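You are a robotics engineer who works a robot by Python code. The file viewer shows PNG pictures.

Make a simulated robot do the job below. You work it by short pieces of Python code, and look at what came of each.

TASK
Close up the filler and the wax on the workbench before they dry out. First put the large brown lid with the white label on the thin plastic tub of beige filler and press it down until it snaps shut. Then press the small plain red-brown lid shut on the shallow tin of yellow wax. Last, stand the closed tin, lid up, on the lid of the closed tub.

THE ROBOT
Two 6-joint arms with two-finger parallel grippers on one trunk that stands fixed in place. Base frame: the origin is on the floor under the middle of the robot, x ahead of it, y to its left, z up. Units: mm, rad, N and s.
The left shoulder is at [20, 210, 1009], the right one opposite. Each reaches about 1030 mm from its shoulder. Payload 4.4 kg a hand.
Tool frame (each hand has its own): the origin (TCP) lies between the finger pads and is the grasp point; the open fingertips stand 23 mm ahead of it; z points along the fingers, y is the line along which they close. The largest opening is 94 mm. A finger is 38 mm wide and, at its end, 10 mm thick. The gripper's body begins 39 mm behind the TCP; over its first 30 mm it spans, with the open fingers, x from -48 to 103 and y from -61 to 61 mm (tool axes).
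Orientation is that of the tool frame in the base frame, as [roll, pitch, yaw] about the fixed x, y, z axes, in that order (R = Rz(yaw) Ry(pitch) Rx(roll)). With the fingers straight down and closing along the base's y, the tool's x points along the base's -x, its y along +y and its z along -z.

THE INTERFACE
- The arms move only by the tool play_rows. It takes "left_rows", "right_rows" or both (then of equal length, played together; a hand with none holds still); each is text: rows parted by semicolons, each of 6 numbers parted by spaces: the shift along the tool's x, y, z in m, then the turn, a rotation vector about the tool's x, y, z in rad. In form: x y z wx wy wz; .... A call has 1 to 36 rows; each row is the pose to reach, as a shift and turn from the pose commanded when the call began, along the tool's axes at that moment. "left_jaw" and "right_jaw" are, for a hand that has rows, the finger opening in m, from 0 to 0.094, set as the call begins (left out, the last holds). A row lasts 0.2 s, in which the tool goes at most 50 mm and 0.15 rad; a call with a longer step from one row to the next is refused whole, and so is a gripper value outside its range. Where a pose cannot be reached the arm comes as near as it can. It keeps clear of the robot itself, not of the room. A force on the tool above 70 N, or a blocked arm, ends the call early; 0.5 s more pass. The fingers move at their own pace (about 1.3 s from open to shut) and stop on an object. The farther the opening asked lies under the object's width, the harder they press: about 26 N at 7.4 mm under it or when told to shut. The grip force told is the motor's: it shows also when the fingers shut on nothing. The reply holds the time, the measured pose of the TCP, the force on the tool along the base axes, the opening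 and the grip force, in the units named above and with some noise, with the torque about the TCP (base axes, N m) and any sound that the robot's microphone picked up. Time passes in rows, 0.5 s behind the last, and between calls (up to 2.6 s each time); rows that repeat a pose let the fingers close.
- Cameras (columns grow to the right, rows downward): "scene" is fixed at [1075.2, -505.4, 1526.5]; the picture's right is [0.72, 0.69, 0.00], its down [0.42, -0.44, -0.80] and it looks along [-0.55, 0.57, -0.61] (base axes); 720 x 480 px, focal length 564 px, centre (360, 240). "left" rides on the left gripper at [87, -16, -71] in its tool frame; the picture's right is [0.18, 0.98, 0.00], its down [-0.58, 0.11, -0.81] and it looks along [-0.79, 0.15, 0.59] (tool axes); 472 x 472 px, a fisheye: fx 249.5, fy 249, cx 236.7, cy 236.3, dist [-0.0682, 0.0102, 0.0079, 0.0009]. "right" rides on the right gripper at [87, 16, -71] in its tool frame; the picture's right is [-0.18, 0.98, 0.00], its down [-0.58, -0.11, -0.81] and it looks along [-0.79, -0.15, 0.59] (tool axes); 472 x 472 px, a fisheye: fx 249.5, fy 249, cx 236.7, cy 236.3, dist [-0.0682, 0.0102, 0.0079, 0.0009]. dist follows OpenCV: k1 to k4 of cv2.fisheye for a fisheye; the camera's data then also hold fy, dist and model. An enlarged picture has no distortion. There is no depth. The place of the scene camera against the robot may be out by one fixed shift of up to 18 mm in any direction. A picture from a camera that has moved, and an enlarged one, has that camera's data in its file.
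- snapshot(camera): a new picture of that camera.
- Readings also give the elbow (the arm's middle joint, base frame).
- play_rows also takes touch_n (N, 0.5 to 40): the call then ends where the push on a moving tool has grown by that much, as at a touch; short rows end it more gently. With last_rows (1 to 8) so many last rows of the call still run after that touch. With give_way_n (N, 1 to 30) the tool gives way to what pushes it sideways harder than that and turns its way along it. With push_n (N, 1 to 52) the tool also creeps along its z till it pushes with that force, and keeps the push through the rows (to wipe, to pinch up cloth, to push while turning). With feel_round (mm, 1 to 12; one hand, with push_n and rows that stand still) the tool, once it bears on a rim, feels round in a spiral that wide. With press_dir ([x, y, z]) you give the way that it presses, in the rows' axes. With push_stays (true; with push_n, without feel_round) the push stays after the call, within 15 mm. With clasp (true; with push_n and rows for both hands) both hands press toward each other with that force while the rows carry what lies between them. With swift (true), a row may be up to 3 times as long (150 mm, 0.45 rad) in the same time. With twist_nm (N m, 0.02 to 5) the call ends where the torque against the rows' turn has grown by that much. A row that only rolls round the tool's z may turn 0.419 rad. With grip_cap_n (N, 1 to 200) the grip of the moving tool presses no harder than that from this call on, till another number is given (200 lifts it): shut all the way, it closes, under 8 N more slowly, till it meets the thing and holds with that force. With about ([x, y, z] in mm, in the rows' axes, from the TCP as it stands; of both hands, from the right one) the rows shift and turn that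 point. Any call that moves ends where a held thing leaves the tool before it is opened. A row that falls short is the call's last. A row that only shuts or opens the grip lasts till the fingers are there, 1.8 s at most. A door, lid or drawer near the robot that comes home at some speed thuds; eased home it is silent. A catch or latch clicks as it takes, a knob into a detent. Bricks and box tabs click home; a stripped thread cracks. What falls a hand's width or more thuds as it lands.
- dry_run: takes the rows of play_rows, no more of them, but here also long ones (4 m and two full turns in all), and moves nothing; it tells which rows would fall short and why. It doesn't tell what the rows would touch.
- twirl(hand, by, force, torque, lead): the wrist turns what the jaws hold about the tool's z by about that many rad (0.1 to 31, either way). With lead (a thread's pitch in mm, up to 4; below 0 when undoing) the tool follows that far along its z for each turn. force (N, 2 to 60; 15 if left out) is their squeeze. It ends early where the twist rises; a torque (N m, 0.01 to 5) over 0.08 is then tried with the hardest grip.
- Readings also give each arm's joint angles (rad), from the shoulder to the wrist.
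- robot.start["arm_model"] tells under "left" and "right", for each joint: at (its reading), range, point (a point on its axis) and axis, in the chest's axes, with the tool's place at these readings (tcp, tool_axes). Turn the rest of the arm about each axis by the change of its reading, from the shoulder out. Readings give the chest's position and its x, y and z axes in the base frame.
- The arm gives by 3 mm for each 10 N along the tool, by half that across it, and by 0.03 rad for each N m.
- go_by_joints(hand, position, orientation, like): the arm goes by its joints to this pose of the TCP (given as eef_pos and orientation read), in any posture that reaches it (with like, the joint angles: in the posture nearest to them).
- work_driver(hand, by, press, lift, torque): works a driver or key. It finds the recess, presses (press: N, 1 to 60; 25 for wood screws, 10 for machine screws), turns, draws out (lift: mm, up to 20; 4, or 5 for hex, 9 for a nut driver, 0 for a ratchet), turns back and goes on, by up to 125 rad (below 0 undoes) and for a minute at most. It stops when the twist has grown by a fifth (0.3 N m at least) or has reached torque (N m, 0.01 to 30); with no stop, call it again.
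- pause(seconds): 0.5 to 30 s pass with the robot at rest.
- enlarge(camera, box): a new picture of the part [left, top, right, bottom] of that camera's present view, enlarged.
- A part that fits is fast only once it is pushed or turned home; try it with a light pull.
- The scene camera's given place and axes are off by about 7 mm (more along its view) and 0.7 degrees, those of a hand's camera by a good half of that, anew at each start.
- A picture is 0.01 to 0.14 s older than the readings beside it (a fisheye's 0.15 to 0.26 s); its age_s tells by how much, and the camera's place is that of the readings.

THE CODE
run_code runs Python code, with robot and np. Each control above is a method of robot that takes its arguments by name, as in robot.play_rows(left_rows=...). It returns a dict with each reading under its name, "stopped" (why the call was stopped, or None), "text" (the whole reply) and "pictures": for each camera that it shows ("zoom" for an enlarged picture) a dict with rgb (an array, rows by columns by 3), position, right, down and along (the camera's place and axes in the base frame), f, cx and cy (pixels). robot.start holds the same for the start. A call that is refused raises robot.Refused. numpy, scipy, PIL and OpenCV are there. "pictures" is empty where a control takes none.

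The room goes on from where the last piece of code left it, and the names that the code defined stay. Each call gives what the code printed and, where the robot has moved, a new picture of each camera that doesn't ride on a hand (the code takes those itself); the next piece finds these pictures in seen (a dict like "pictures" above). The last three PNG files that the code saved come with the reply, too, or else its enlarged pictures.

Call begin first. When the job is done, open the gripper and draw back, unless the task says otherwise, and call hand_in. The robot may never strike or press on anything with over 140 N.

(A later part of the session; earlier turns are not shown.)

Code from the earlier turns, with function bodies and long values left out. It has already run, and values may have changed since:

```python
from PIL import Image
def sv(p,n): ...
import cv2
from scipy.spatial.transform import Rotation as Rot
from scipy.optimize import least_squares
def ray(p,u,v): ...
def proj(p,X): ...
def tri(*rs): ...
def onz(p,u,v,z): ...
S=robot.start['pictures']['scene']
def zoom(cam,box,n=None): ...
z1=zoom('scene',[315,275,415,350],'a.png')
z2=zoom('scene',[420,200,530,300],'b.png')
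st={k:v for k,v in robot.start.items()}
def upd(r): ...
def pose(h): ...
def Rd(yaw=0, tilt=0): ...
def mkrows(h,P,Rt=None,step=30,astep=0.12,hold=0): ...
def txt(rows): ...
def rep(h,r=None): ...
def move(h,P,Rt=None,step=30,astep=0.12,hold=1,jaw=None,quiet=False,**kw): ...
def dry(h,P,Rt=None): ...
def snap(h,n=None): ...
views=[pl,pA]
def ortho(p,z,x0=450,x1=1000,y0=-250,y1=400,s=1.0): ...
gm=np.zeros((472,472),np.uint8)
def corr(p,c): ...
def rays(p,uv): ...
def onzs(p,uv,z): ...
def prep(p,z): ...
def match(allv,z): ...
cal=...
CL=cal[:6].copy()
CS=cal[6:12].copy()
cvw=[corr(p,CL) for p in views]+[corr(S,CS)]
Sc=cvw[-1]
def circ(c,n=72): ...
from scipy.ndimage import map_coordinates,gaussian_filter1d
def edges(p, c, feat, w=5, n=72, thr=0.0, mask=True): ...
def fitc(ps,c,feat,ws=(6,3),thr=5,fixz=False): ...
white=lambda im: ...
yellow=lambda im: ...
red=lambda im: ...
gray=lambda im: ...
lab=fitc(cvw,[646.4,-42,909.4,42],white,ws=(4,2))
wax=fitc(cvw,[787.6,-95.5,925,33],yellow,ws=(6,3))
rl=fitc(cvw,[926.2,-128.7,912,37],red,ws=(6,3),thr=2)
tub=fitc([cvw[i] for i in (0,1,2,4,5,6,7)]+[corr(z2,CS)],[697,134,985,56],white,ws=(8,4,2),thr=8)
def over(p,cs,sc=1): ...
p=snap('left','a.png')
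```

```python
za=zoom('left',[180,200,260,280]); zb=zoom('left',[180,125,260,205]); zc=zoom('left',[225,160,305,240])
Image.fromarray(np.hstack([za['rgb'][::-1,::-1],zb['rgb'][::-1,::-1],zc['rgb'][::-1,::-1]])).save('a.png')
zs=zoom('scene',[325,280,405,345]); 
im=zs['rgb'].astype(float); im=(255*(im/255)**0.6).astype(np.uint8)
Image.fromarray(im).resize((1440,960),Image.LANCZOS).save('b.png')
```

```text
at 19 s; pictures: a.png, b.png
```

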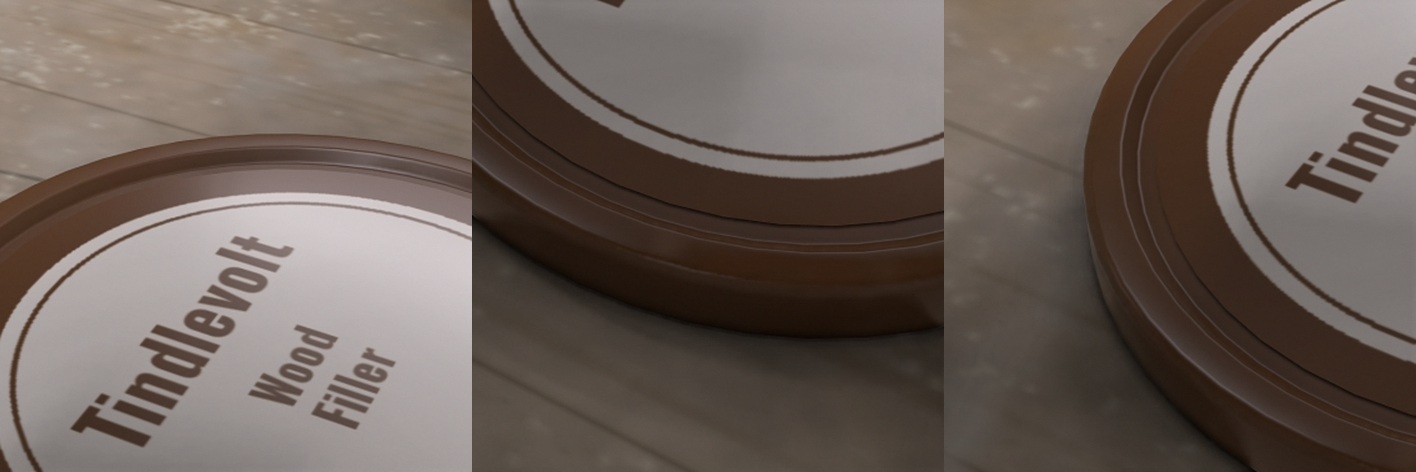

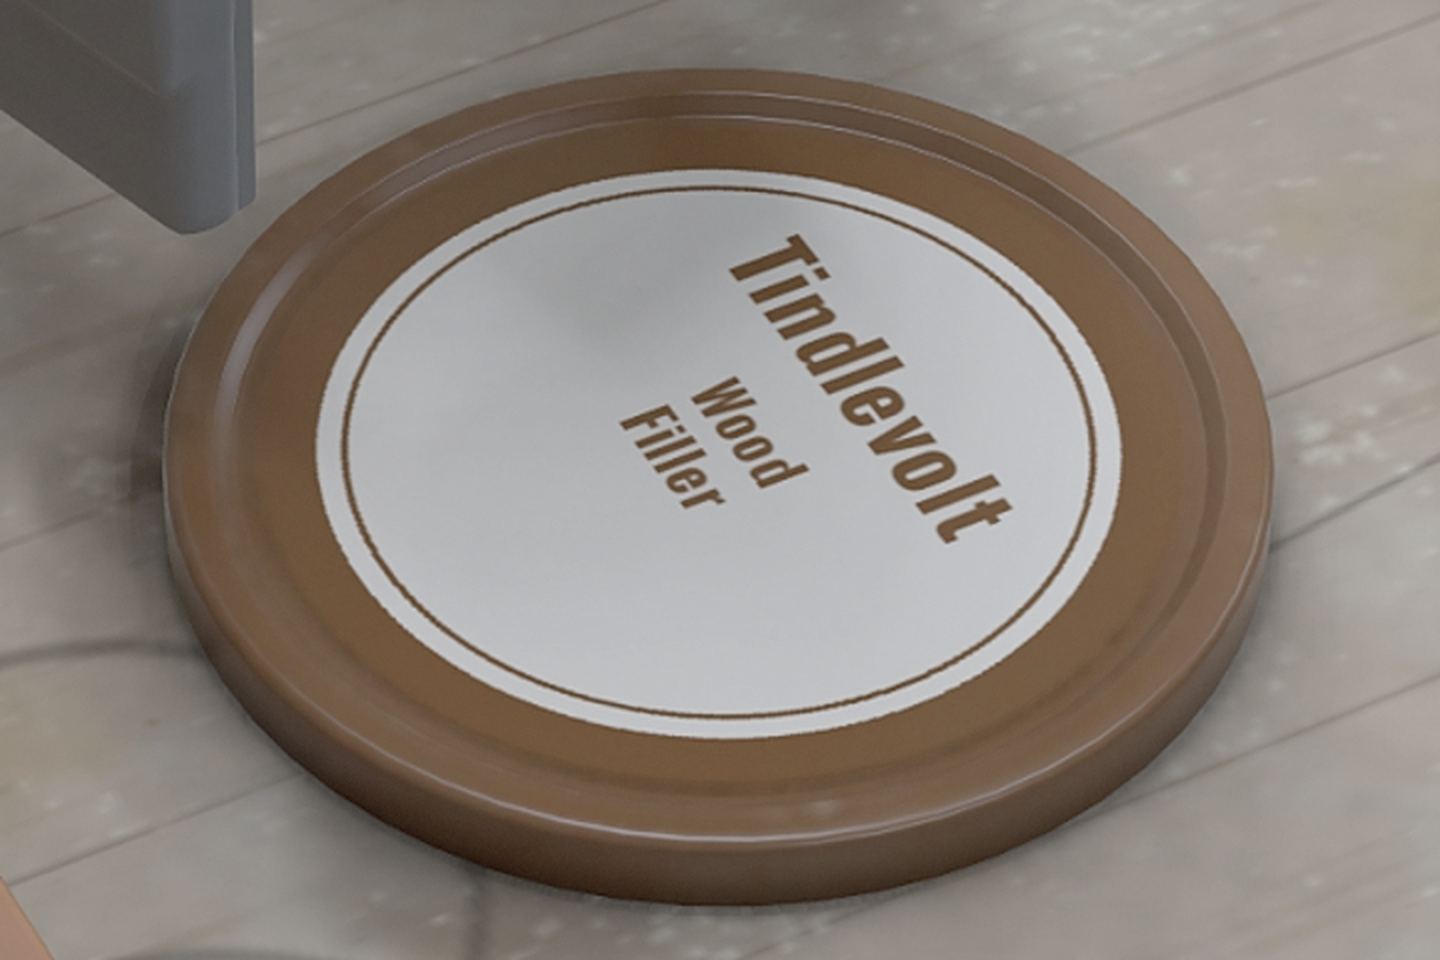

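```python
def settle(s=0.6):
    return upd(robot.pause(seconds=s))
def go(h,P,Rt=None,step=30,astep=0.12,jaw=None,fine=True,**kw):
    settle(0.5)
    r=move(h,P,Rt,step,astep,hold=3,jaw=jaw,quiet=True,**kw)
    if fine and not r['stopped']:
        p,Rm=pose(h); e=np.linalg.norm(p-P)
        if 0.7<e<6: r=move(h,P,Rt,hold=3,quiet=True)
    rep(h); return r
def rel(h,d,step=1.0,hold=0,jaw=None,quiet=False,**kw):
    p,Rm=pose(h); return move(h,p+np.array(d,float),None,step=step,hold=hold,jaw=jaw,quiet=quiet,**kw)
go('left',[680,30,960],Rd(0),jaw=0)
go('left',[680,30,940],Rd(0))
r=rel('left',[0,0,-24],step=1.0,touch_n=3); print(r['text'])
r=settle(1); rep('left'); print(st['left_mean force'])
```

```text
left p [679.   31.4 959. ] z [-0.005 -0.003 -1.   ] y [ 0.004  1.    -0.003] F [0.0, 0.9, 0.1] M [0.02, 0.0, 0.0] gap 0.0 gf 20.2 stop None
left p [679.   27.8 939.8] z [-0.004 -0.003 -1.   ] y [-0.005  1.    -0.003] F [-0.4, 0.8, -0.2] M [-0.03, 0.02, 0.0] gap 0.0 gf 20.4 stop None
left p [681.9  29.  922.1] z [-0.004 -0.003 -1.   ] y [-0.005  1.    -0.003] F [-1.0, 0.1, 0.2] M [0.04, -0.01, 0.01] gap 0.0 gf 20.6 stop stopped in row 20 (left hand): the force on the tool changed by as much as was asked; the commanded pose now lies on the row's line, as far along as the tool got
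clock: 28.8
left_eef_pos: [681.9, 29.0, 922.1]
left_orientation: [-3.139, -0.004, -3.137]
left_contact_force: [-1.0, 0.1, 0.2]
left_moment: [0.04, -0.01, 0.01]
left_finger_gap: 0.0
left_finger_force: 20.6
left_joint angles: [-0.389, 0.899, 0.0, 1.529, -0.414, 0.897, 0.686]
left_elbow: [382.7, 162.2, 1302.4]
right_eef_pos: [605.9, -286.0, 1184.4]
right_orientation: [-3.141, -0.001, -3.141]
right_contact_force: [-0.6, 0.2, -0.2]
right_moment: [-0.03, 0.01, 0.04]
right_finger_gap: 94.0
right_finger_force: 0.0
right_joint angles: [-0.197, 0.384, 0.0, 1.524, -0.354, 1.321, 0.3]
right_elbow: [228.4, -314.4, 1418.6]
left joints allow a turn about the tool's z of: [3.665, -2.269]
chest position: [-1.0, -0.4, 1008.7]
chest axes: [[1.0, -0.0001, 0.0], [0.0001, 1.0, 0.0], [0.0, 0.0, 1.0]]
stopped in row 20 (left hand): the force on the tool changed by as much as was asked; the commanded pose now lies on the row's line, as far along as the tool got
left p [682.   29.  922.1] z [-0.004 -0.003 -1.   ] y [-0.005  1.    -0.003] F [-0.1, 0.6, -0.5] M [0.01, -0.01, 0.01] gap 0.0 gf 21.1 stop None
[0.02, -0.05, -0.1]
at 30 s; pictures: scene
```

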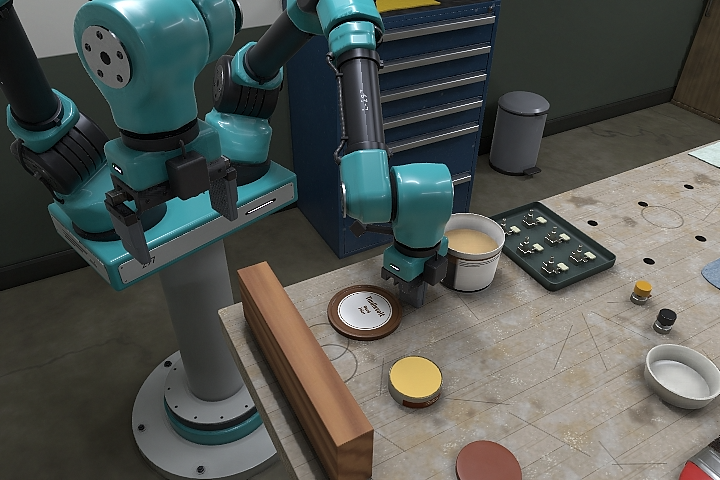

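```python
CMD={h:pose(h) for h in('left','right')}
def mkrows(h,P,Rt=None,step=30,astep=0.12,hold=0):
    p0,R0=CMD[h]
    if Rt is None: Rt=R0
    d=R0.T@(np.array(P,float)-p0)/1000; w=Rot.from_matrix(R0.T@Rt).as_rotvec()
    n=int(max(1,np.ceil(np.linalg.norm(d)*1000/step-1e-6),np.ceil(np.linalg.norm(w)/astep)))
    return [np.r_[d,w]*(i+1)/n for i in range(n)]+[np.r_[d,w]]*hold
ERR={'left':[],'right':[]}
def move(h,P,Rt=None,step=30,astep=0.12,hold=3,jaw=None,quiet=False,**kw):
    P=np.array(P,float); p0,R0=CMD[h]
    if Rt is None: Rt=R0
    rows=mkrows(h,P,Rt,step,astep,hold)
    assert len(rows)<=36,len(rows)
    a={h+'_rows':txt(rows)}
    if jaw is not None: a[h+'_jaw']=jaw/1000
    r=upd(robot.play_rows(**a,**kw))
    p,Rm=pose(h)
    if r['stopped']:
        d=P-p0; t=np.clip((p-p0)@d/max(d@d,1e-9),-0.5,1)
        CMD[h]=(p0+t*d,R0@Rot.from_rotvec(t*Rot.from_matrix(R0.T@Rt).as_rotvec()).as_matrix())
    else: CMD[h]=(P,Rt)
    e=np.r_[p-CMD[h][0],Rot.from_matrix(Rm@CMD[h][1].T).as_rotvec()*1000]; ERR[h].append(e)
    if not quiet:
        print(h[0],'p',p,'err',e.round(1),'F',st.get(h+'_mean force') if h+'_mean force' in r else st[h+'_contact_force'],'M',st[h+'_moment'],'gap',st[h+'_finger_gap'],'gf',st[h+'_finger_force'],('STOP '+r['stopped'][:70]) if r['stopped'] else '')
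    for l in r['text'].split('\n'):
        if any(w in l.lower() for w in('sound','click','thud','short','heard','micro')): print('  >>',l)
    return r
def rel(h,d,step=1.0,hold=3,**kw):
    return move(h,CMD[h][0]+np.array(d,float),None,step=step,hold=hold,**kw)
rel('left',[0,-6,6],step=3); rel('left',[0,0,110],step=20)
move('left',[800,15,1038],Rd(0))
z2b=zoom('scene',[420,200,530,300])
move('left',[800,15,940])
rel('left',[0,0,-24],step=1.0,hold=0,touch_n=3)
rel('left',[0,0,-1],step=0.5); rel('left',[0,0,-1],step=0.5);rel('left',[0,0,-1],step=0.5)
rel('left',[0,0,20],step=5)
Image.fromarray(np.hstack([z2['rgb'],z2b['rgb']])).save('a.png')
```

```text
l p [679.1  21.9 928.6] err [-2.9 -1.1  0.5  0.   0.   0. ] F [-0.05, 0.11, -0.28] M [0.01, 0.02, 0.01] gap 0.0 gf 20.1 
l p [ 678.2   22.2 1037.8] err [-3.8 -0.8 -0.3  0.   0.   0. ] F [0.03, 0.34, 0.03] M [0.03, 0.0, -0.03] gap 0.0 gf 20.0 
l p [ 795.5   13.5 1038.8] err [-4.5 -1.5  0.8  1.6 -5.   1.6] F [0.54, 0.24, 0.32] M [0.0, 0.03, 0.0] gap 0.0 gf 20.2 
l p [797.3  14.4 942.1] err [-2.7 -0.6  2.1  1.6 -5.   1.6] F [0.04, -0.37, -0.21] M [-0.02, 0.04, 0.02] gap 0.0 gf 19.9 
l p [796.2  14.7 923.1] err [-3.8 -0.3  0.   1.6 -5.   1.6] F [-0.6, 0.1, 0.6] M [-0.01, 0.05, 0.0] gap 0.0 gf 20.0 STOP stopped in row 21 (left hand): the force on the tool changed by as muc
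l p [796.3  14.6 923.1] err [-3.7 -0.4  1.   1.6 -5.   1.6] F [0.14, -0.08, 2.19] M [0.01, 0.05, 0.0] gap 0.0 gf 20.6 
l p [796.3  14.6 923.1] err [-3.7 -0.4  2.   1.6 -4.   1.6] F [0.66, -0.39, 4.6] M [-0.02, 0.07, -0.01] gap 0.0 gf 20.2 
l p [796.3  14.6 923.1] err [-3.7 -0.4  3.   0.6 -6.  -0.4] F [2.8, 1.85, 6.31] M [0.02, 0.08, -0.02] gap 0.0 gf 20.0 
l p [797.3  14.7 940.8] err [-2.7 -0.3  0.7  1.6 -5.   0.6] F [-0.28, 0.17, -0.21] M [0.0, 0.0, 0.01] gap 0.0 gf 20.1
at 45 s; pictures: scene, a.png
```

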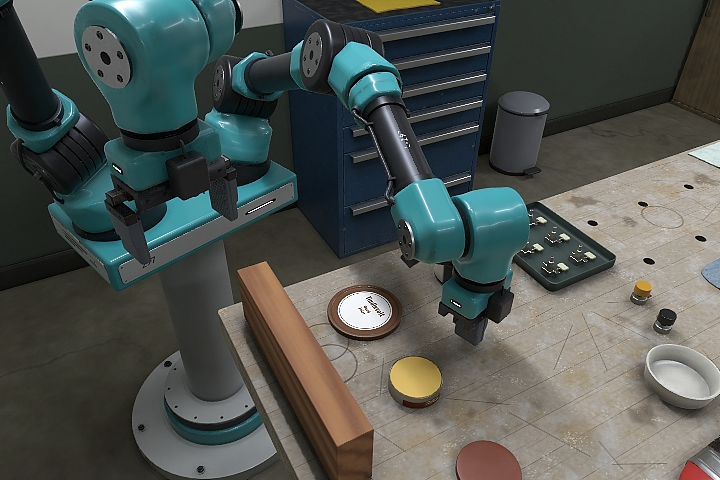

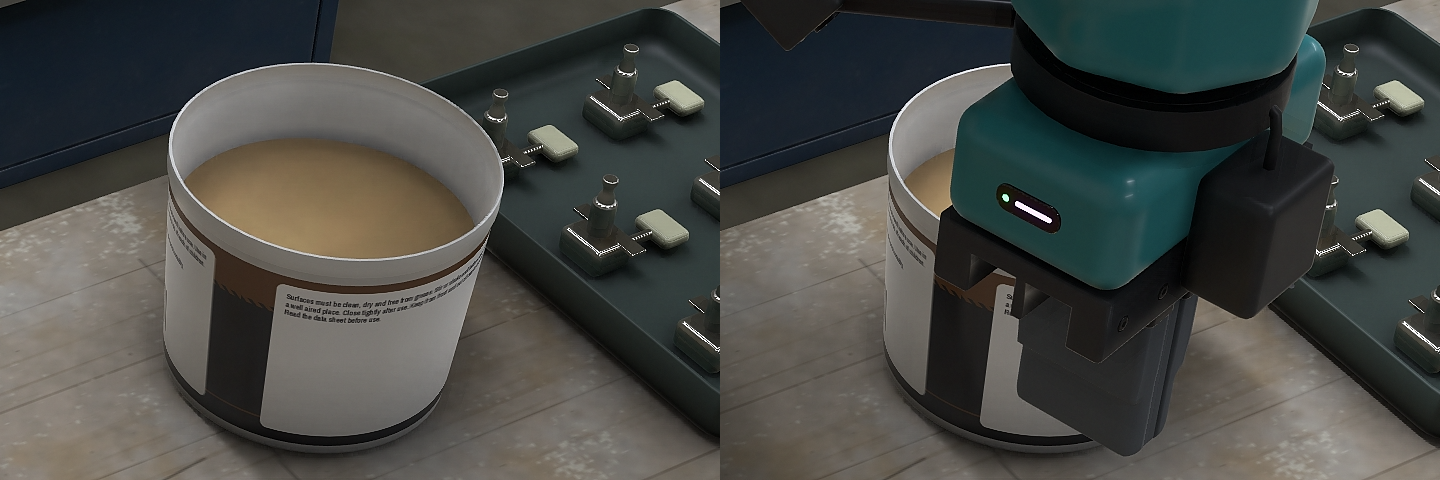

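```python
def rebias(h,e):
    e=np.array(e,float); CMD[h]=(CMD[h][0]+e[:3],Rot.from_rotvec(e[3:]/1000).as_matrix()@CMD[h][1])
rebias('left',[-3.3,-0.6,0.5,1.6,-5,1])
ZT=899.7
allv=views+[S]; kinds=[0]*len(views)+[1]
ms=match([corr(p,cal[6*k:6*k+6]) for p,k in zip(allv,kinds)],cal[12])
nv=len(views)
def res(x):
    cv_=[corr(p,x[6*k:6*k+6]) for p,k in zip(allv,kinds)]
    cv_=[corr(p,x[12+6*i:18+6*i]) if i<nv else p for i,p in enumerate(cv_)]
    r=[(onzs(cv_[i],A,ZT)-onzs(cv_[j],B,ZT))[:,:2].ravel()/np.sqrt(8) *2 for i,j,A,B in ms]
    pv=x[12:].reshape(-1,6)/np.array([.7,.7,.7,.002,.002,.002])
    return np.r_[np.concatenate(r),x[:3]/4,x[3:6]/0.006,x[6:9]/8,x[9:12]/0.01,pv.ravel()]
x0=np.r_[cal[:12],np.zeros(6*nv)]
s=least_squares(res,x0,loss='soft_l1',f_scale=1.0,x_scale=[1,1,1,.003,.003,.003]*(2+nv))
print(np.median(np.abs(s.fun))*np.sqrt(2)); X=s.x.reshape(-1,6); print(X*[1,1,1,1000,1000,1000])
CL=X[0].copy(); CS=X[1].copy()
cvw=[corr(corr(p,CL),X[2+i]) for i,p in enumerate(views)]+[corr(S,CS)]; Sc=cvw[-1]
lab=fitc(cvw,[646.4,-43,907.4,42],white,ws=(4,2))
wax=fitc(cvw,[789,-96.5,921,33.5],yellow,ws=(5,3))
rl=fitc(cvw,[929,-131,906,37.5],red,ws=(5,3),thr=2)
tub=fitc([cvw[i] for i in (0,1,2,4,5,6,7)]+[corr(z2,CS)],[700,137,987,55],white,ws=(5,3,2),thr=8)
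Image.fromarray(np.hstack([over(cvw[i],[lab,wax,rl,tub],2)[:600] for i in (4,5)])).save('a.png')
Image.fromarray(np.hstack([over(corr(z1,CS),[lab]),over(corr(z2,CS),[tub])])).save('b.png')
o=[ortho(v,ZT,x0=400,x1=800,y0=-300,y1=300,s=0.6)[0] for v in (cvw[3],Sc)]
Image.fromarray(np.hstack(o)).save('c.png')
```

```text
0.1276867540144266
[[-2.224 -4.521  5.826 -9.067 -1.233  3.461]
 [-5.429  2.09  13.317 -1.574  9.19  -6.925]
 [-0.489 -0.053 -0.391 -0.918 -0.425  0.618]
 [-1.566 -0.162 -1.218 -0.72   0.879  0.176]
 [ 0.23  -0.278 -0.224  1.097 -0.402  0.198]
 [ 0.726  0.077 -0.371  3.776 -0.419  0.424]
 [ 0.089  0.145  0.914 -1.466 -0.455 -2.275]
 [ 0.314 -0.596  0.403 -0.304  0.678  0.89 ]
 [-0.145  1.674  0.566  0.548 -0.336 -2.541]
 [ 0.285 -1.318  0.904 -0.031  0.87   0.486]
 [-0.255  1.055 -0.345 -0.856 -0.391  0.795]]
[645.012 -43.221 907.205  41.914] n [72, 45, 72, 60, 51, 51, 72, 58, 58, 72] med 0.13
[788.404 -97.341 921.319  34.126] n [72, 68, 29, 10, 72, 44, 72, 49, 0, 72] med 0.09
[ 928.981 -133.169  906.132   37.907] n [65, 11, 0, 0, 0, 6, 72, 31, 0, 43] med 0.19
[700.785 137.794 988.26   55.032] n [63, 72, 46, 72, 71, 57, 69, 72] med 0.32
at 45 s; pictures: a.png, b.png, c.png
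```

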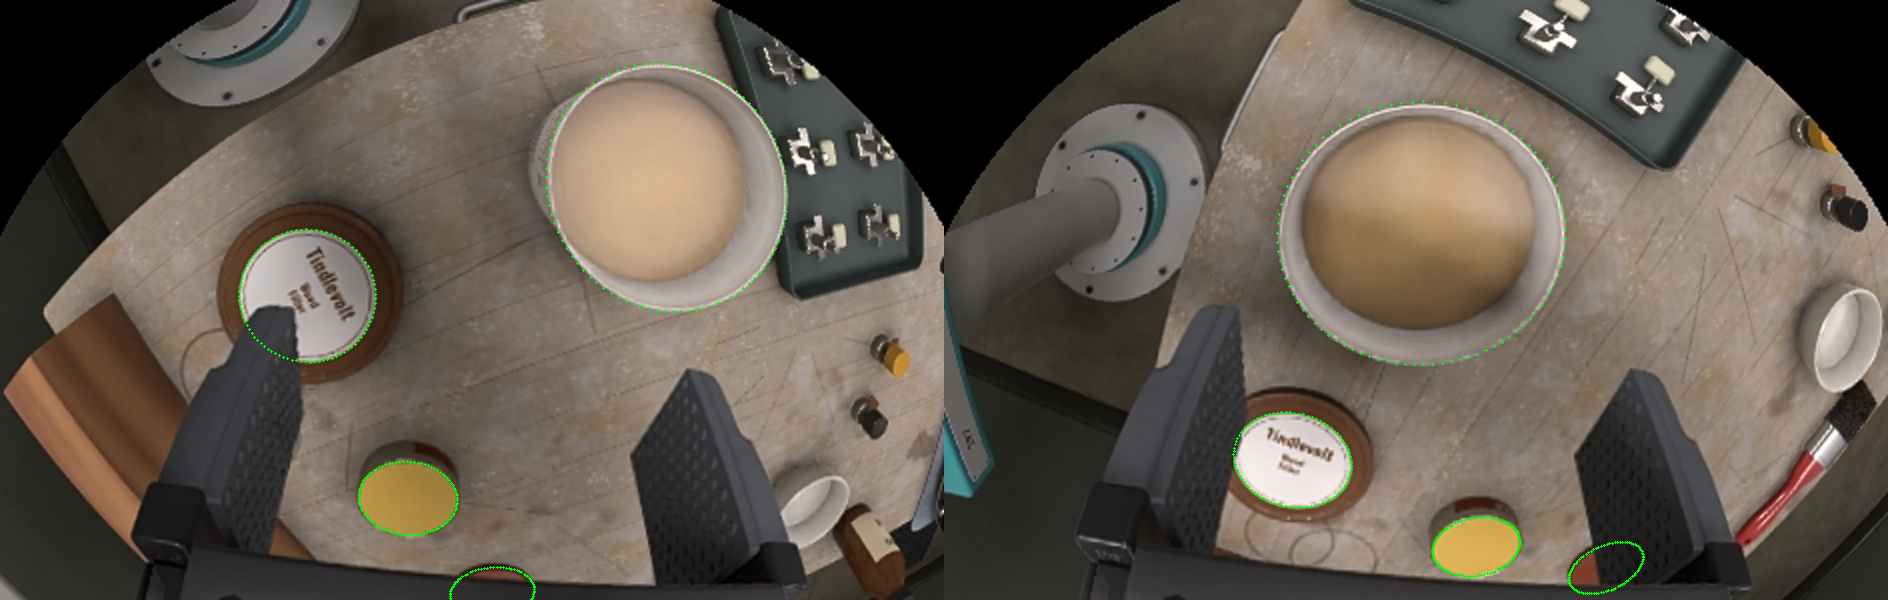

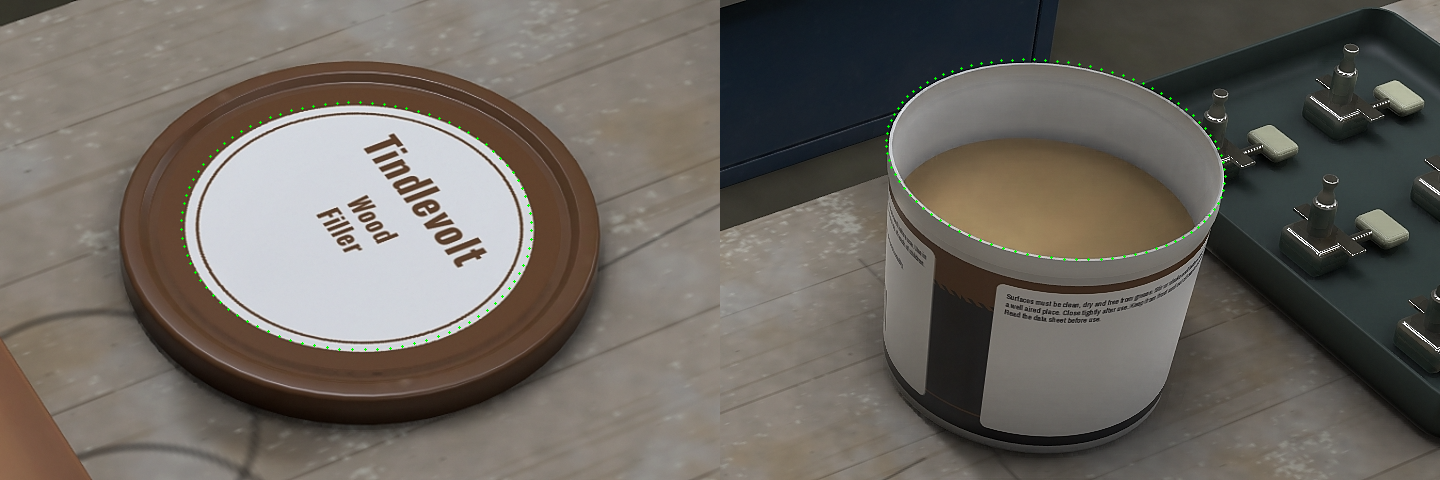

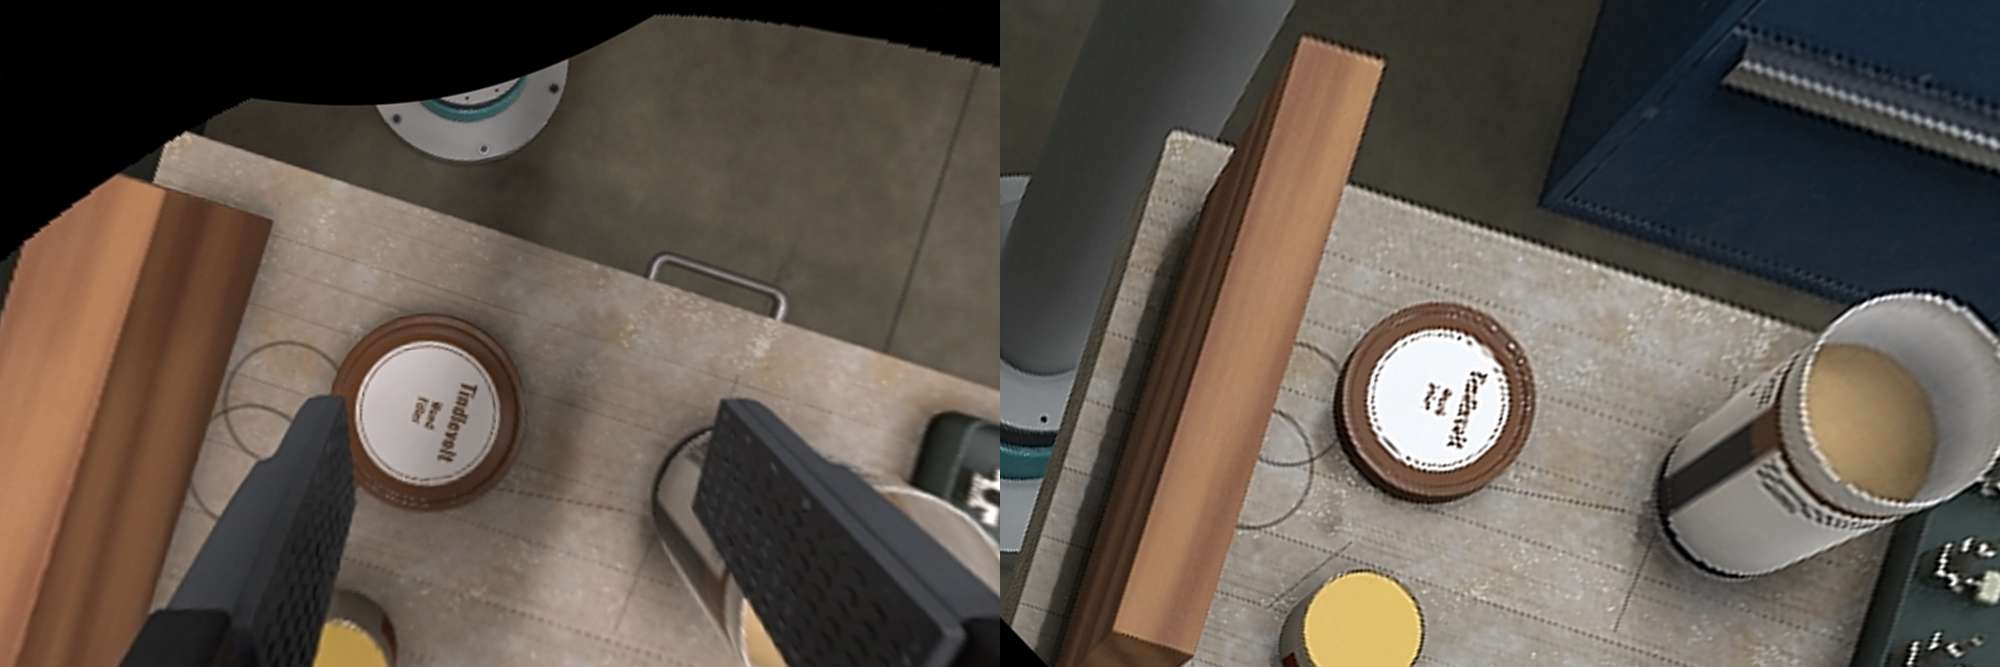

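```python
AM=robot.start['arm_model']; CH=np.array([-1.0,-0.4,1008.7])
def fk(h,q,pts=False):
    m=AM[h]; T=np.eye(4); P=[]
    for i in range(7):
        a=np.array(m['axis'][i]); p=np.array(m['point'][i]); P.append(T[:3,:3]@p+T[:3,3]+CH)
        if np.linalg.norm(a)<.5: continue
        Rm=Rot.from_rotvec(a/np.linalg.norm(a)*(q[i]-m['at'][i])).as_matrix()
        Ti=np.eye(4); Ti[:3,:3]=Rm; Ti[:3,3]=p-Rm@p; T=T@Ti
    A=np.array(m['tool_axes']).T; U,_,Vt=np.linalg.svd(A)
    o=(T[:3,:3]@m['tcp']+T[:3,3]+CH,T[:3,:3]@U@Vt)
    return o+(np.array(P),) if pts else o
def ik(h,P,Rt,q0):
    idx=[0,1,3,4,5,6]; rg=np.array(AM[h]['range'])[idx]
    def f(x):
        q=np.zeros(7); q[idx]=x; p,Rm=fk(h,q); return np.r_[p-P,300*Rot.from_matrix(Rm@Rt.T).as_rotvec()]
    s=least_squares(f,np.clip(np.array(q0)[idx],rg[:,0]+1e-3,rg[:,1]-1e-3),bounds=(rg[:,0],rg[:,1])); q=np.zeros(7); q[idx]=s.x
    return q,np.linalg.norm(s.fun)
def allik(h,P,Rt,N=30):
    rg=np.array(AM[h]['range']); out=[]; rs=np.random.RandomState(0)
    for _ in range(N):
        q,e=ik(h,np.array(P,float),Rt,rs.uniform(rg[:,0],rg[:,1]))
        if e<0.5 and not any(np.abs(q-o).max()<.05 for o in out): out.append(q)
    return out
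print(fk('left',st['left_joint angles'])[0],pose('left')[0])
ang=np.radians(-17.7); n=np.array([np.cos(ang),np.sin(ang),0]); t=np.array([-np.sin(ang),np.cos(ang),0]); ez=np.array([0,0,1.])
def Rh(yaw,up=1,pitch=0):
    a=np.radians(yaw); b=np.radians(pitch); z=np.array([np.cos(a)*np.cos(b),np.sin(a)*np.cos(b),-np.sin(b)])
    y=up*np.array([np.cos(a)*np.sin(b),np.sin(a)*np.sin(b),np.cos(b)]); return np.stack([np.cross(y,z),y,z],1)
for h in('left','right'):
  for up in(1,-1):
    for nm,P,Rt in(('pick',n*472+t*175+ez*904,Rh(-17.7,up)),('place',np.array([700.8,137.8,1005])-n*72,Rh(-17.7,up,8))):
        for q in allik(h,P,Rt,20):
            pts=fk(h,q,True)[2]; print(h,up,nm,q.round(2),'elbow',pts[3].round(),'wrist',pts[5].round())
```

```text
[795.222  13.618 939.398] [797.3  14.7 940.8]
left 1 pick [-0.49  1.01  0.    2.47  0.2  -1.8  -1.84] elbow [ 388.   99. 1277.] wrist [334.  77. 904.]
left 1 place [-0.17  0.59  0.    2.28 -0.09 -1.06 -1.89] elbow [ 310.  288. 1368.] wrist [ 465.  213. 1030.]
left 1 place [0.14 0.6  0.   2.17 2.7  1.   1.39] elbow [ 314.  371. 1336.] wrist [ 465.  213. 1030.]
left -1 pick [-0.49  1.01  0.    2.47  0.2  -1.8   1.3 ] elbow [ 388.  100. 1277.] wrist [334.  77. 904.]
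left -1 place [-0.17  0.59  0.    2.28 -0.09 -1.06  1.25] elbow [ 310.  288. 1368.] wrist [ 465.  213. 1030.]
left -1 place [ 0.14  0.6   0.    2.17  2.7   1.   -1.75] elbow [ 314.  371. 1335.] wrist [ 465.  213. 1030.]
right 1 pick [-0.73  1.11  0.    2.1   1.03 -1.71  1.3 ] elbow [ 345.    5. 1270.] wrist [334.  77. 904.]
right 1 pick [-0.52  1.08  0.    2.42 -2.26  1.92 -1.63] elbow [ 393.  -70. 1255.] wrist [334.  77. 904.]
right 1 place [-0.78  1.04  0.    1.54  1.19 -1.31  0.72] elbow [ 321.    1. 1299.] wrist [ 465.  213. 1030.]
right 1 place [-0.68  1.01  0.    1.9  -2.11  1.42 -2.1 ] elbow [ 346.  -37. 1298.] wrist [ 465.  213. 1030.]
right -1 pick [-0.52  1.08  0.    2.42 -2.26  1.92  1.51] elbow [ 393.  -70. 1255.] wrist [334.  77. 904.]
right -1 pick [-0.73  1.11  0.    2.1   1.03 -1.71 -1.84] elbow [ 345.    5. 1270.] wrist [334.  77. 904.]
right -1 place [-0.68  1.01  0.    1.9  -2.11  1.42  1.04] elbow [ 345.  -37. 1298.] wrist [ 465.  213. 1030.]
right -1 place [-0.78  1.04  0.    1.54  1.19 -1.31 -2.42] elbow [ 321.    1. 1300.] wrist [ 465.  213. 1030.]
at 45 s; pictures: none, as the robot has not moved
```

```python
def NT(a,b,z): return n*a+t*b+ez*z
ln,lt=lab[:2]@n[:2],lab[:2]@t[:2]; print(ln,lt,'tin',wax[:2]@n[:2],wax[:2]@t[:2],'tub',tub[:2]@n[:2],tub[:2]@t[:2])
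rel('left',[0,0,60],step=20,hold=0)
move('left',NT(ln+78,lt,1000),Rd(-17.7),jaw=50,step=20)
move('left',NT(ln+78,lt,945),step=15)
move('left',NT(ln+78,lt,925.5),step=2,touch_n=4)
p=snap('left','a.png'); zoom('scene',[320,240,470,400],'b.png')
```

```text
627.6188347749315 154.93029482892732 tin 780.6772786324808 146.96804148080008 tub 625.7168255628453 344.3330885055032
l p [795.5  15.1 999.7] err [-1.2  0.7 -0.9 -0.   0.  -0.4] F [0.6, -0.1, 0.0] M [0.0, -0.04, 0.02] gap 0.0 gf 21.0 
l p [718.2 -67.1 999.1] err [-1.1 -0.2 -0.9 -1.  -4.9  1.3] F [0.04, -0.33, 0.19] M [0.02, 0.01, 0.0] gap 49.3 gf 0.1 
l p [719.7 -66.3 944.9] err [ 0.4  0.6 -0.1 -0.3 -3.   1.3] F [0.14, -0.27, -0.42] M [-0.02, 0.01, -0.03] gap 49.3 gf 0.0 
l p [718.5 -67.2 925. ] err [-0.8 -0.3 -0.5 -0.3 -3.   1.3] F [0.11, 0.0, 0.16] M [-0.02, 0.01, -0.01] gap 49.3 gf 0.1
at 53 s; pictures: scene, a.png, b.png
```

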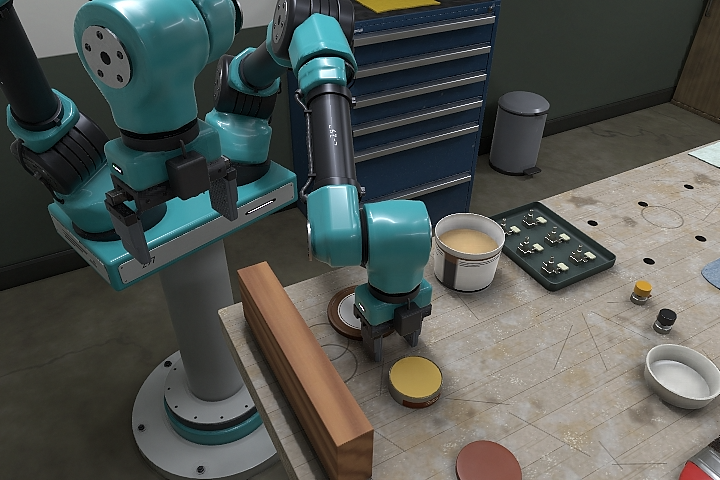

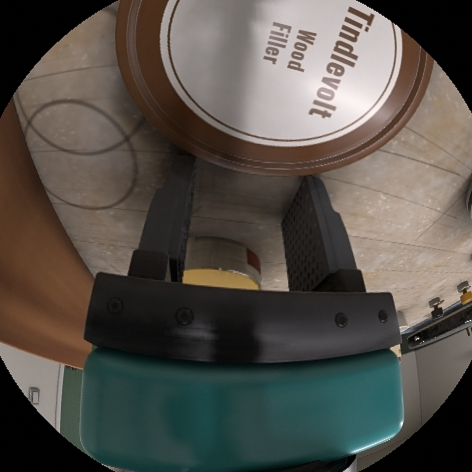

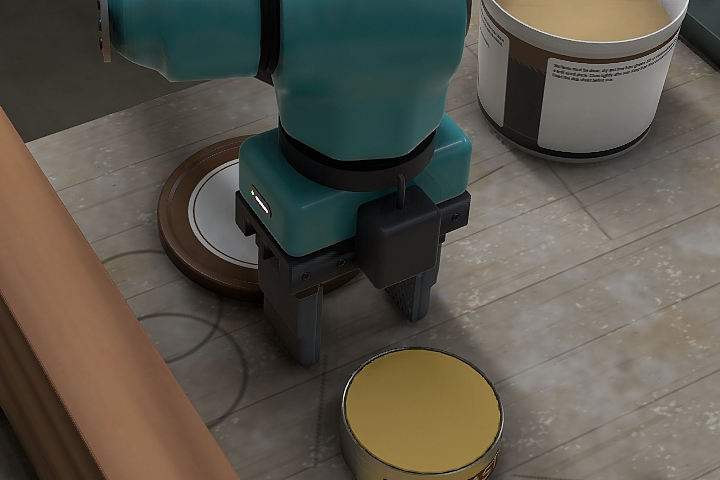

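```python
move('left',NT(645,lt+12,925.5),step=2.5,touch_n=8)
p=snap('left','a.png'); pc=corr(p,CL)
lab2=fitc([pc],np.r_[NT(645-71,lt+12,0)[:2],907.2,41.9],white,ws=(6,3),fixz=True)
print(lab2[:2]@n[:2],lab2[:2]@t[:2])
zoom('scene',[270,220,420,380],'b.png')
```

```text
l p [666.2 -37.7 925.9] err [ 1.  -0.6  0.4 -2.4 -2.4  1.3] F [0.12, -0.07, 0.11] M [-0.04, -0.01, 0.01] gap 49.3 gf 0.2 
[597.322 -13.806 906.936  42.33 ] n [46] med 0.03
573.2431251726658 168.45336416634578
at 59 s; pictures: scene, a.png, b.png
```

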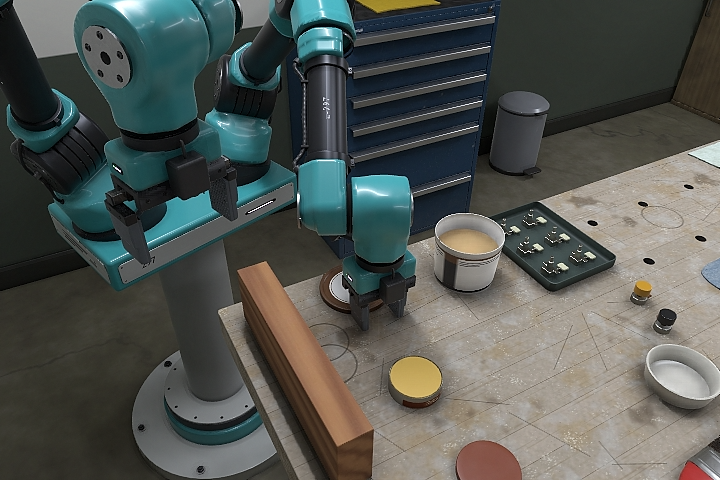

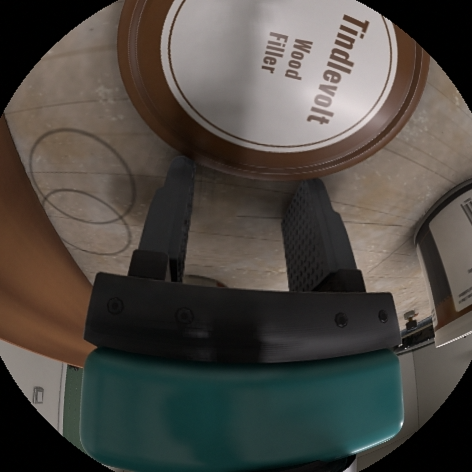

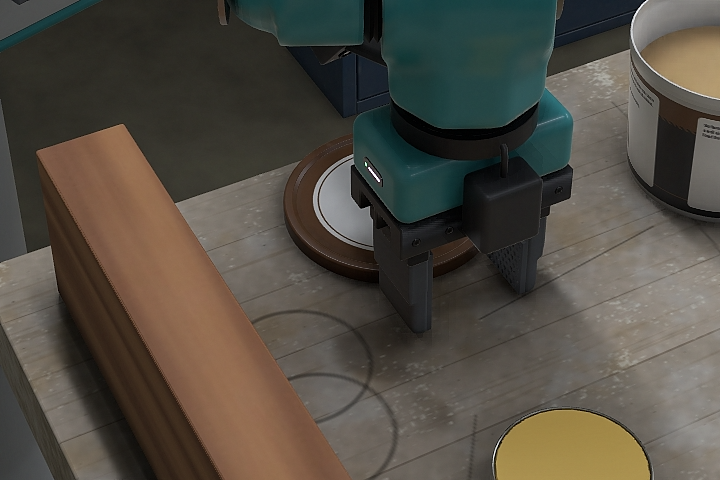

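```python
move('left',NT(615,lt+16,925.5),step=1.5,touch_n=8)
rel('left',n*6,step=2,hold=1)
rel('left',[0,0,80],step=10)
move('left',NT(560,lt+16,1020),Rd(-17.7,-10),jaw=94)
p=snap('left','a.png'); pc=corr(p,CL)
lab2=fitc([pc],np.r_[NT(543,lt+17,0)[:2],907.2,41.9],white,ws=(6,3),fixz=True)
print(lab2[:2]@n[:2],lab2[:2]@t[:2])
zoom('scene',[250,210,400,370],'b.png')
```

```text
l p [638.4 -24.3 925. ] err [ 0.5 -0.2 -0.5 -2.4 -2.4  1.3] F [0.31, -0.05, -0.01] M [0.03, 0.01, -0.01] gap 49.3 gf 0.0 
l p [643.7 -25.6 925. ] err [ 0.1  0.4 -0.5 -0.3 -3.   1.3] F [-1.2, 0.0, 0.4] M [0.05, -0.04, 0.0] gap 49.3 gf 0.1 
l p [ 645.   -26.3 1005.9] err [ 1.4 -0.3  0.4 -2.4 -2.4  1.3] F [0.42, 0.04, 0.01] M [0.0, -0.01, -0.03] gap 49.3 gf 0.1 
l p [ 586.5   -7.  1020.4] err [ 1.   0.4  0.4 -2.6  0.3 -2.2] F [-0.33, -0.06, 0.12] M [0.03, -0.01, 0.02] gap 93.9 gf 0.1 
[569.181  -1.718 906.935  41.817] n [72] med 0.08
542.7590626417542 171.41316551893718
at 68 s; pictures: scene, a.png, b.png
```

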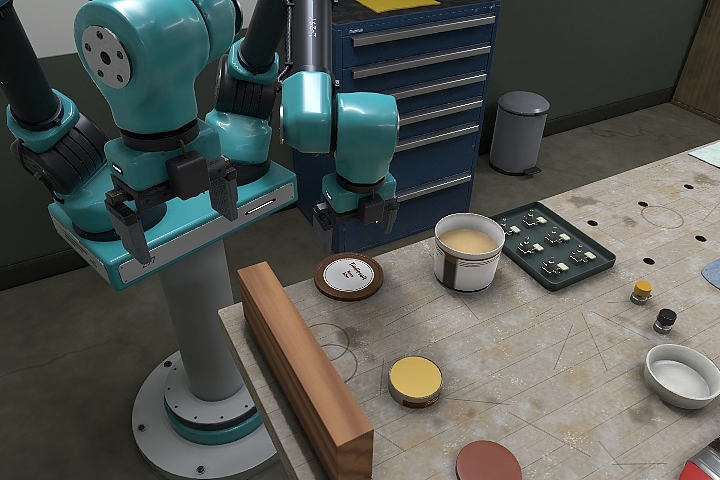

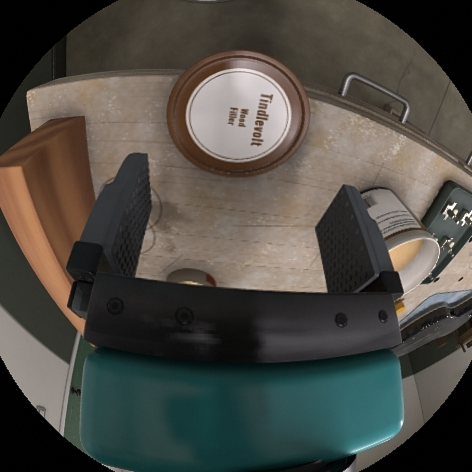

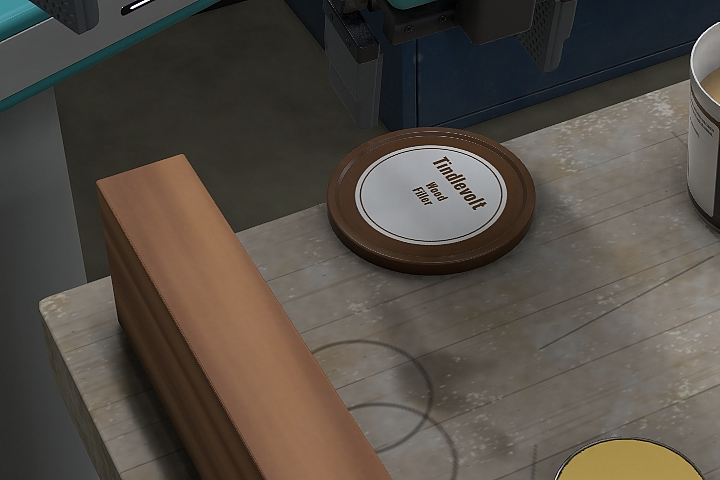

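```python
move('left',NT(520,220,1100),Rd(-17.7,0))
q0=np.array(st['left_joint angles'])
P1=NT(450,200,1060); R1=Rh(-17.7,1)
q1,e=ik('left',P1,R1,[-0.49,0.6,0,2.4,0.1,-1.4,-1.84]); print(q0,q1,e)
for s_ in np.linspace(0,1,8):
    p_,R_,pts=fk('left',q0+(q1-q0)*s_,True); print(p_.round(),R_[:,2].round(2),pts[5].round(),pts[3].round())
for P in (NT(450,171,904),NT(470,171,904),NT(470,171,1030)): print(ik('left',P,R1,q1))
```

```text
l p [ 561.4   53.7 1098.5] err [-0.9  2.2 -1.5 -3.5  4.3 -2.7] F [0.1, 0.21, 0.11] M [-0.01, 0.01, -0.04] gap 93.9 gf 0.1 
[-0.525  0.51   0.     1.763 -0.337  1.077  0.407] [-0.571  0.533  0.     2.552  0.282 -1.412 -1.921] 6.376422146082211e-13
[ 561.   54. 1099.] [-0.01 -0.   -1.  ] [ 562.   54. 1276.] [ 248.  218. 1419.]
[ 559.   11. 1062.] [ 0.12 -0.23 -0.97] [ 537.   51. 1233.] [ 248.  216. 1419.]
[ 555.  -21. 1039.] [ 0.26 -0.41 -0.87] [ 509.   52. 1193.] [ 248.  213. 1418.]
[ 550.  -39. 1027.] [ 0.42 -0.54 -0.73] [ 476.   56. 1157.] [ 248.  211. 1418.]
[ 544.  -39. 1025.] [ 0.58 -0.58 -0.57] [ 441.   64. 1125.] [ 248.  209. 1418.]
[ 534.  -22. 1030.] [ 0.74 -0.55 -0.39] [ 402.   75. 1098.] [ 248.  206. 1418.]
[ 517.   11. 1042.] [ 0.87 -0.45 -0.2 ] [ 362.   90. 1076.] [ 249.  204. 1418.]
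[ 490.   54. 1060.] [ 0.95 -0.3   0.  ] [ 321.  107. 1060.] [ 249.  202. 1418.]
(array([-0.512,  1.026,  0.   ,  2.523,  0.229, -1.864, -1.815]), np.float64(4.692419335103364e-13))
(array([-0.499,  1.013,  0.   ,  2.474,  0.212, -1.804, -1.834]), np.float64(1.1092161800129294e-10))
(array([-0.606,  0.66 ,  0.   ,  2.495,  0.314, -1.48 , -1.901]), np.float64(6.570647439262608e-12))
at 70 s; pictures: scene
```

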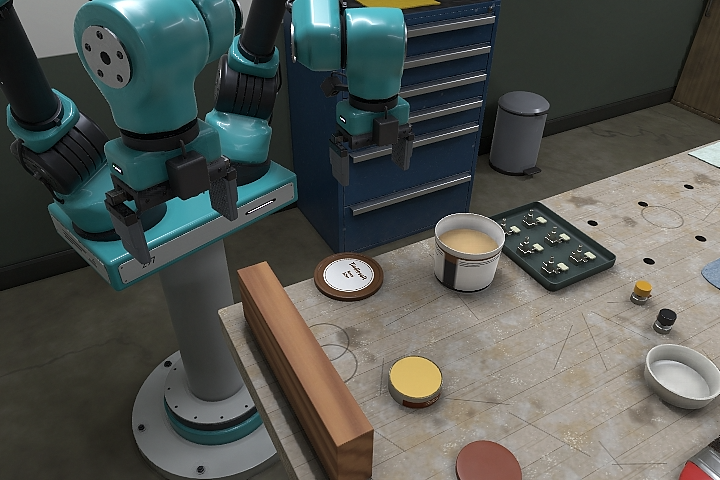

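```python
def eul(Rm): return Rot.from_matrix(Rm).as_euler('xyz').tolist()
def gj(h,P,Rt,q):
    r=upd(robot.go_by_joints(hand=h,position=[float(x) for x in P],orientation=eul(Rt),like=[float(x) for x in q]))
    CMD[h]=(np.array(P,float),Rt); settle(0.8); p,Rm=pose(h)
    print('gj',p,np.r_[p-P,Rot.from_matrix(Rm@Rt.T).as_rotvec()*1000].round(1),st[h+'_joint angles'],r['stopped'])
P1=NT(456,171.4,1070); q1,e=ik('left',P1,R1,q1); print(q1,e)
gj('left',P1,R1,q1)
rel('left',[0,0,0],jaw=40,hold=5)
dry('left',NT(452,171.4,904))
snap('left','a.png');
```

```text
[-0.649  0.539  0.     2.511  0.363 -1.381 -1.938] 2.91978601791763e-13
gj [ 486.4   24.  1069.2] [-0.1 -0.6 -0.8 -2.2  3.  -5.9] [-0.649, 0.538, 0.0, 2.515, 0.358, -1.379, -1.932] None
l p [ 486.4   25.  1070.2] err [-0.1  0.4  0.2 -1.2  2.7  3.1] F [0.04, 0.18, -0.09] M [-0.01, 0.01, 0.01] gap 39.9 gf 0.0 
every row is in reach
at 77 s; pictures: scene, a.png
```

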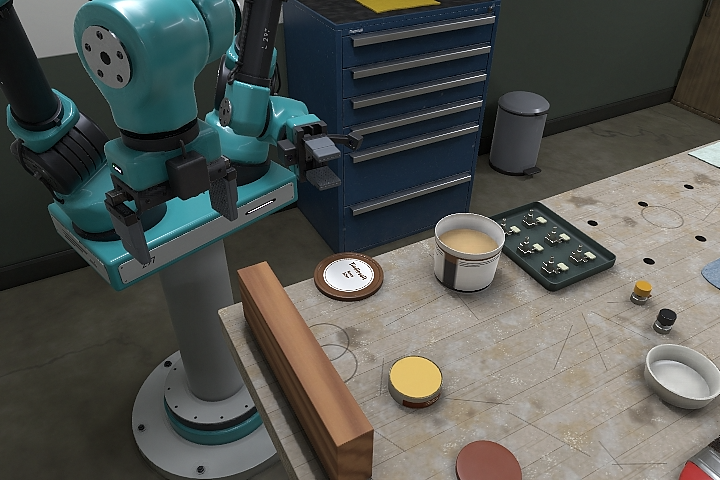

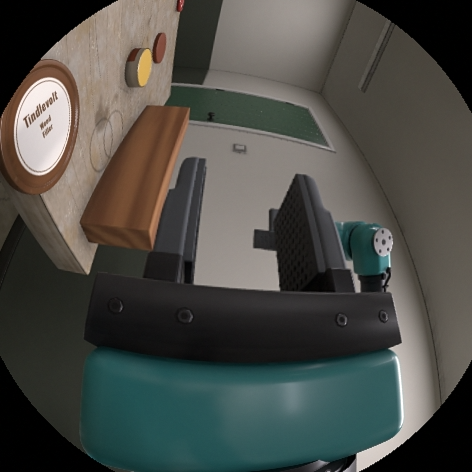

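```python
move('left',NT(452,171.4,960),step=12)
move('left',NT(452,171.4,904),step=5,touch_n=6)
p=snap('left'); Image.fromarray(np.rot90(over(corr(p,CL),[[lab2[0],lab2[1],908,57.5],[lab2[0],lab2[1],900,57.5]],2))).save('a.png')
zoom('scene',[250,200,400,320],'b.png');
```

```text
l p [483.1  26.2 961.2] err [ 0.4  0.3  1.2 -1.2  2.7  3.1] F [-0.02, 0.06, -0.17] M [-0.03, 0.0, 0.01] gap 39.9 gf 0.1 
l p [483.4  24.7 904.1] err [ 0.7 -1.2  0.1 -1.2  2.7  3.1] F [-0.01, 0.05, -0.32] M [-0.02, 0.0, -0.04] gap 39.9 gf 0.1
at 83 s; pictures: scene, a.png, b.png
```

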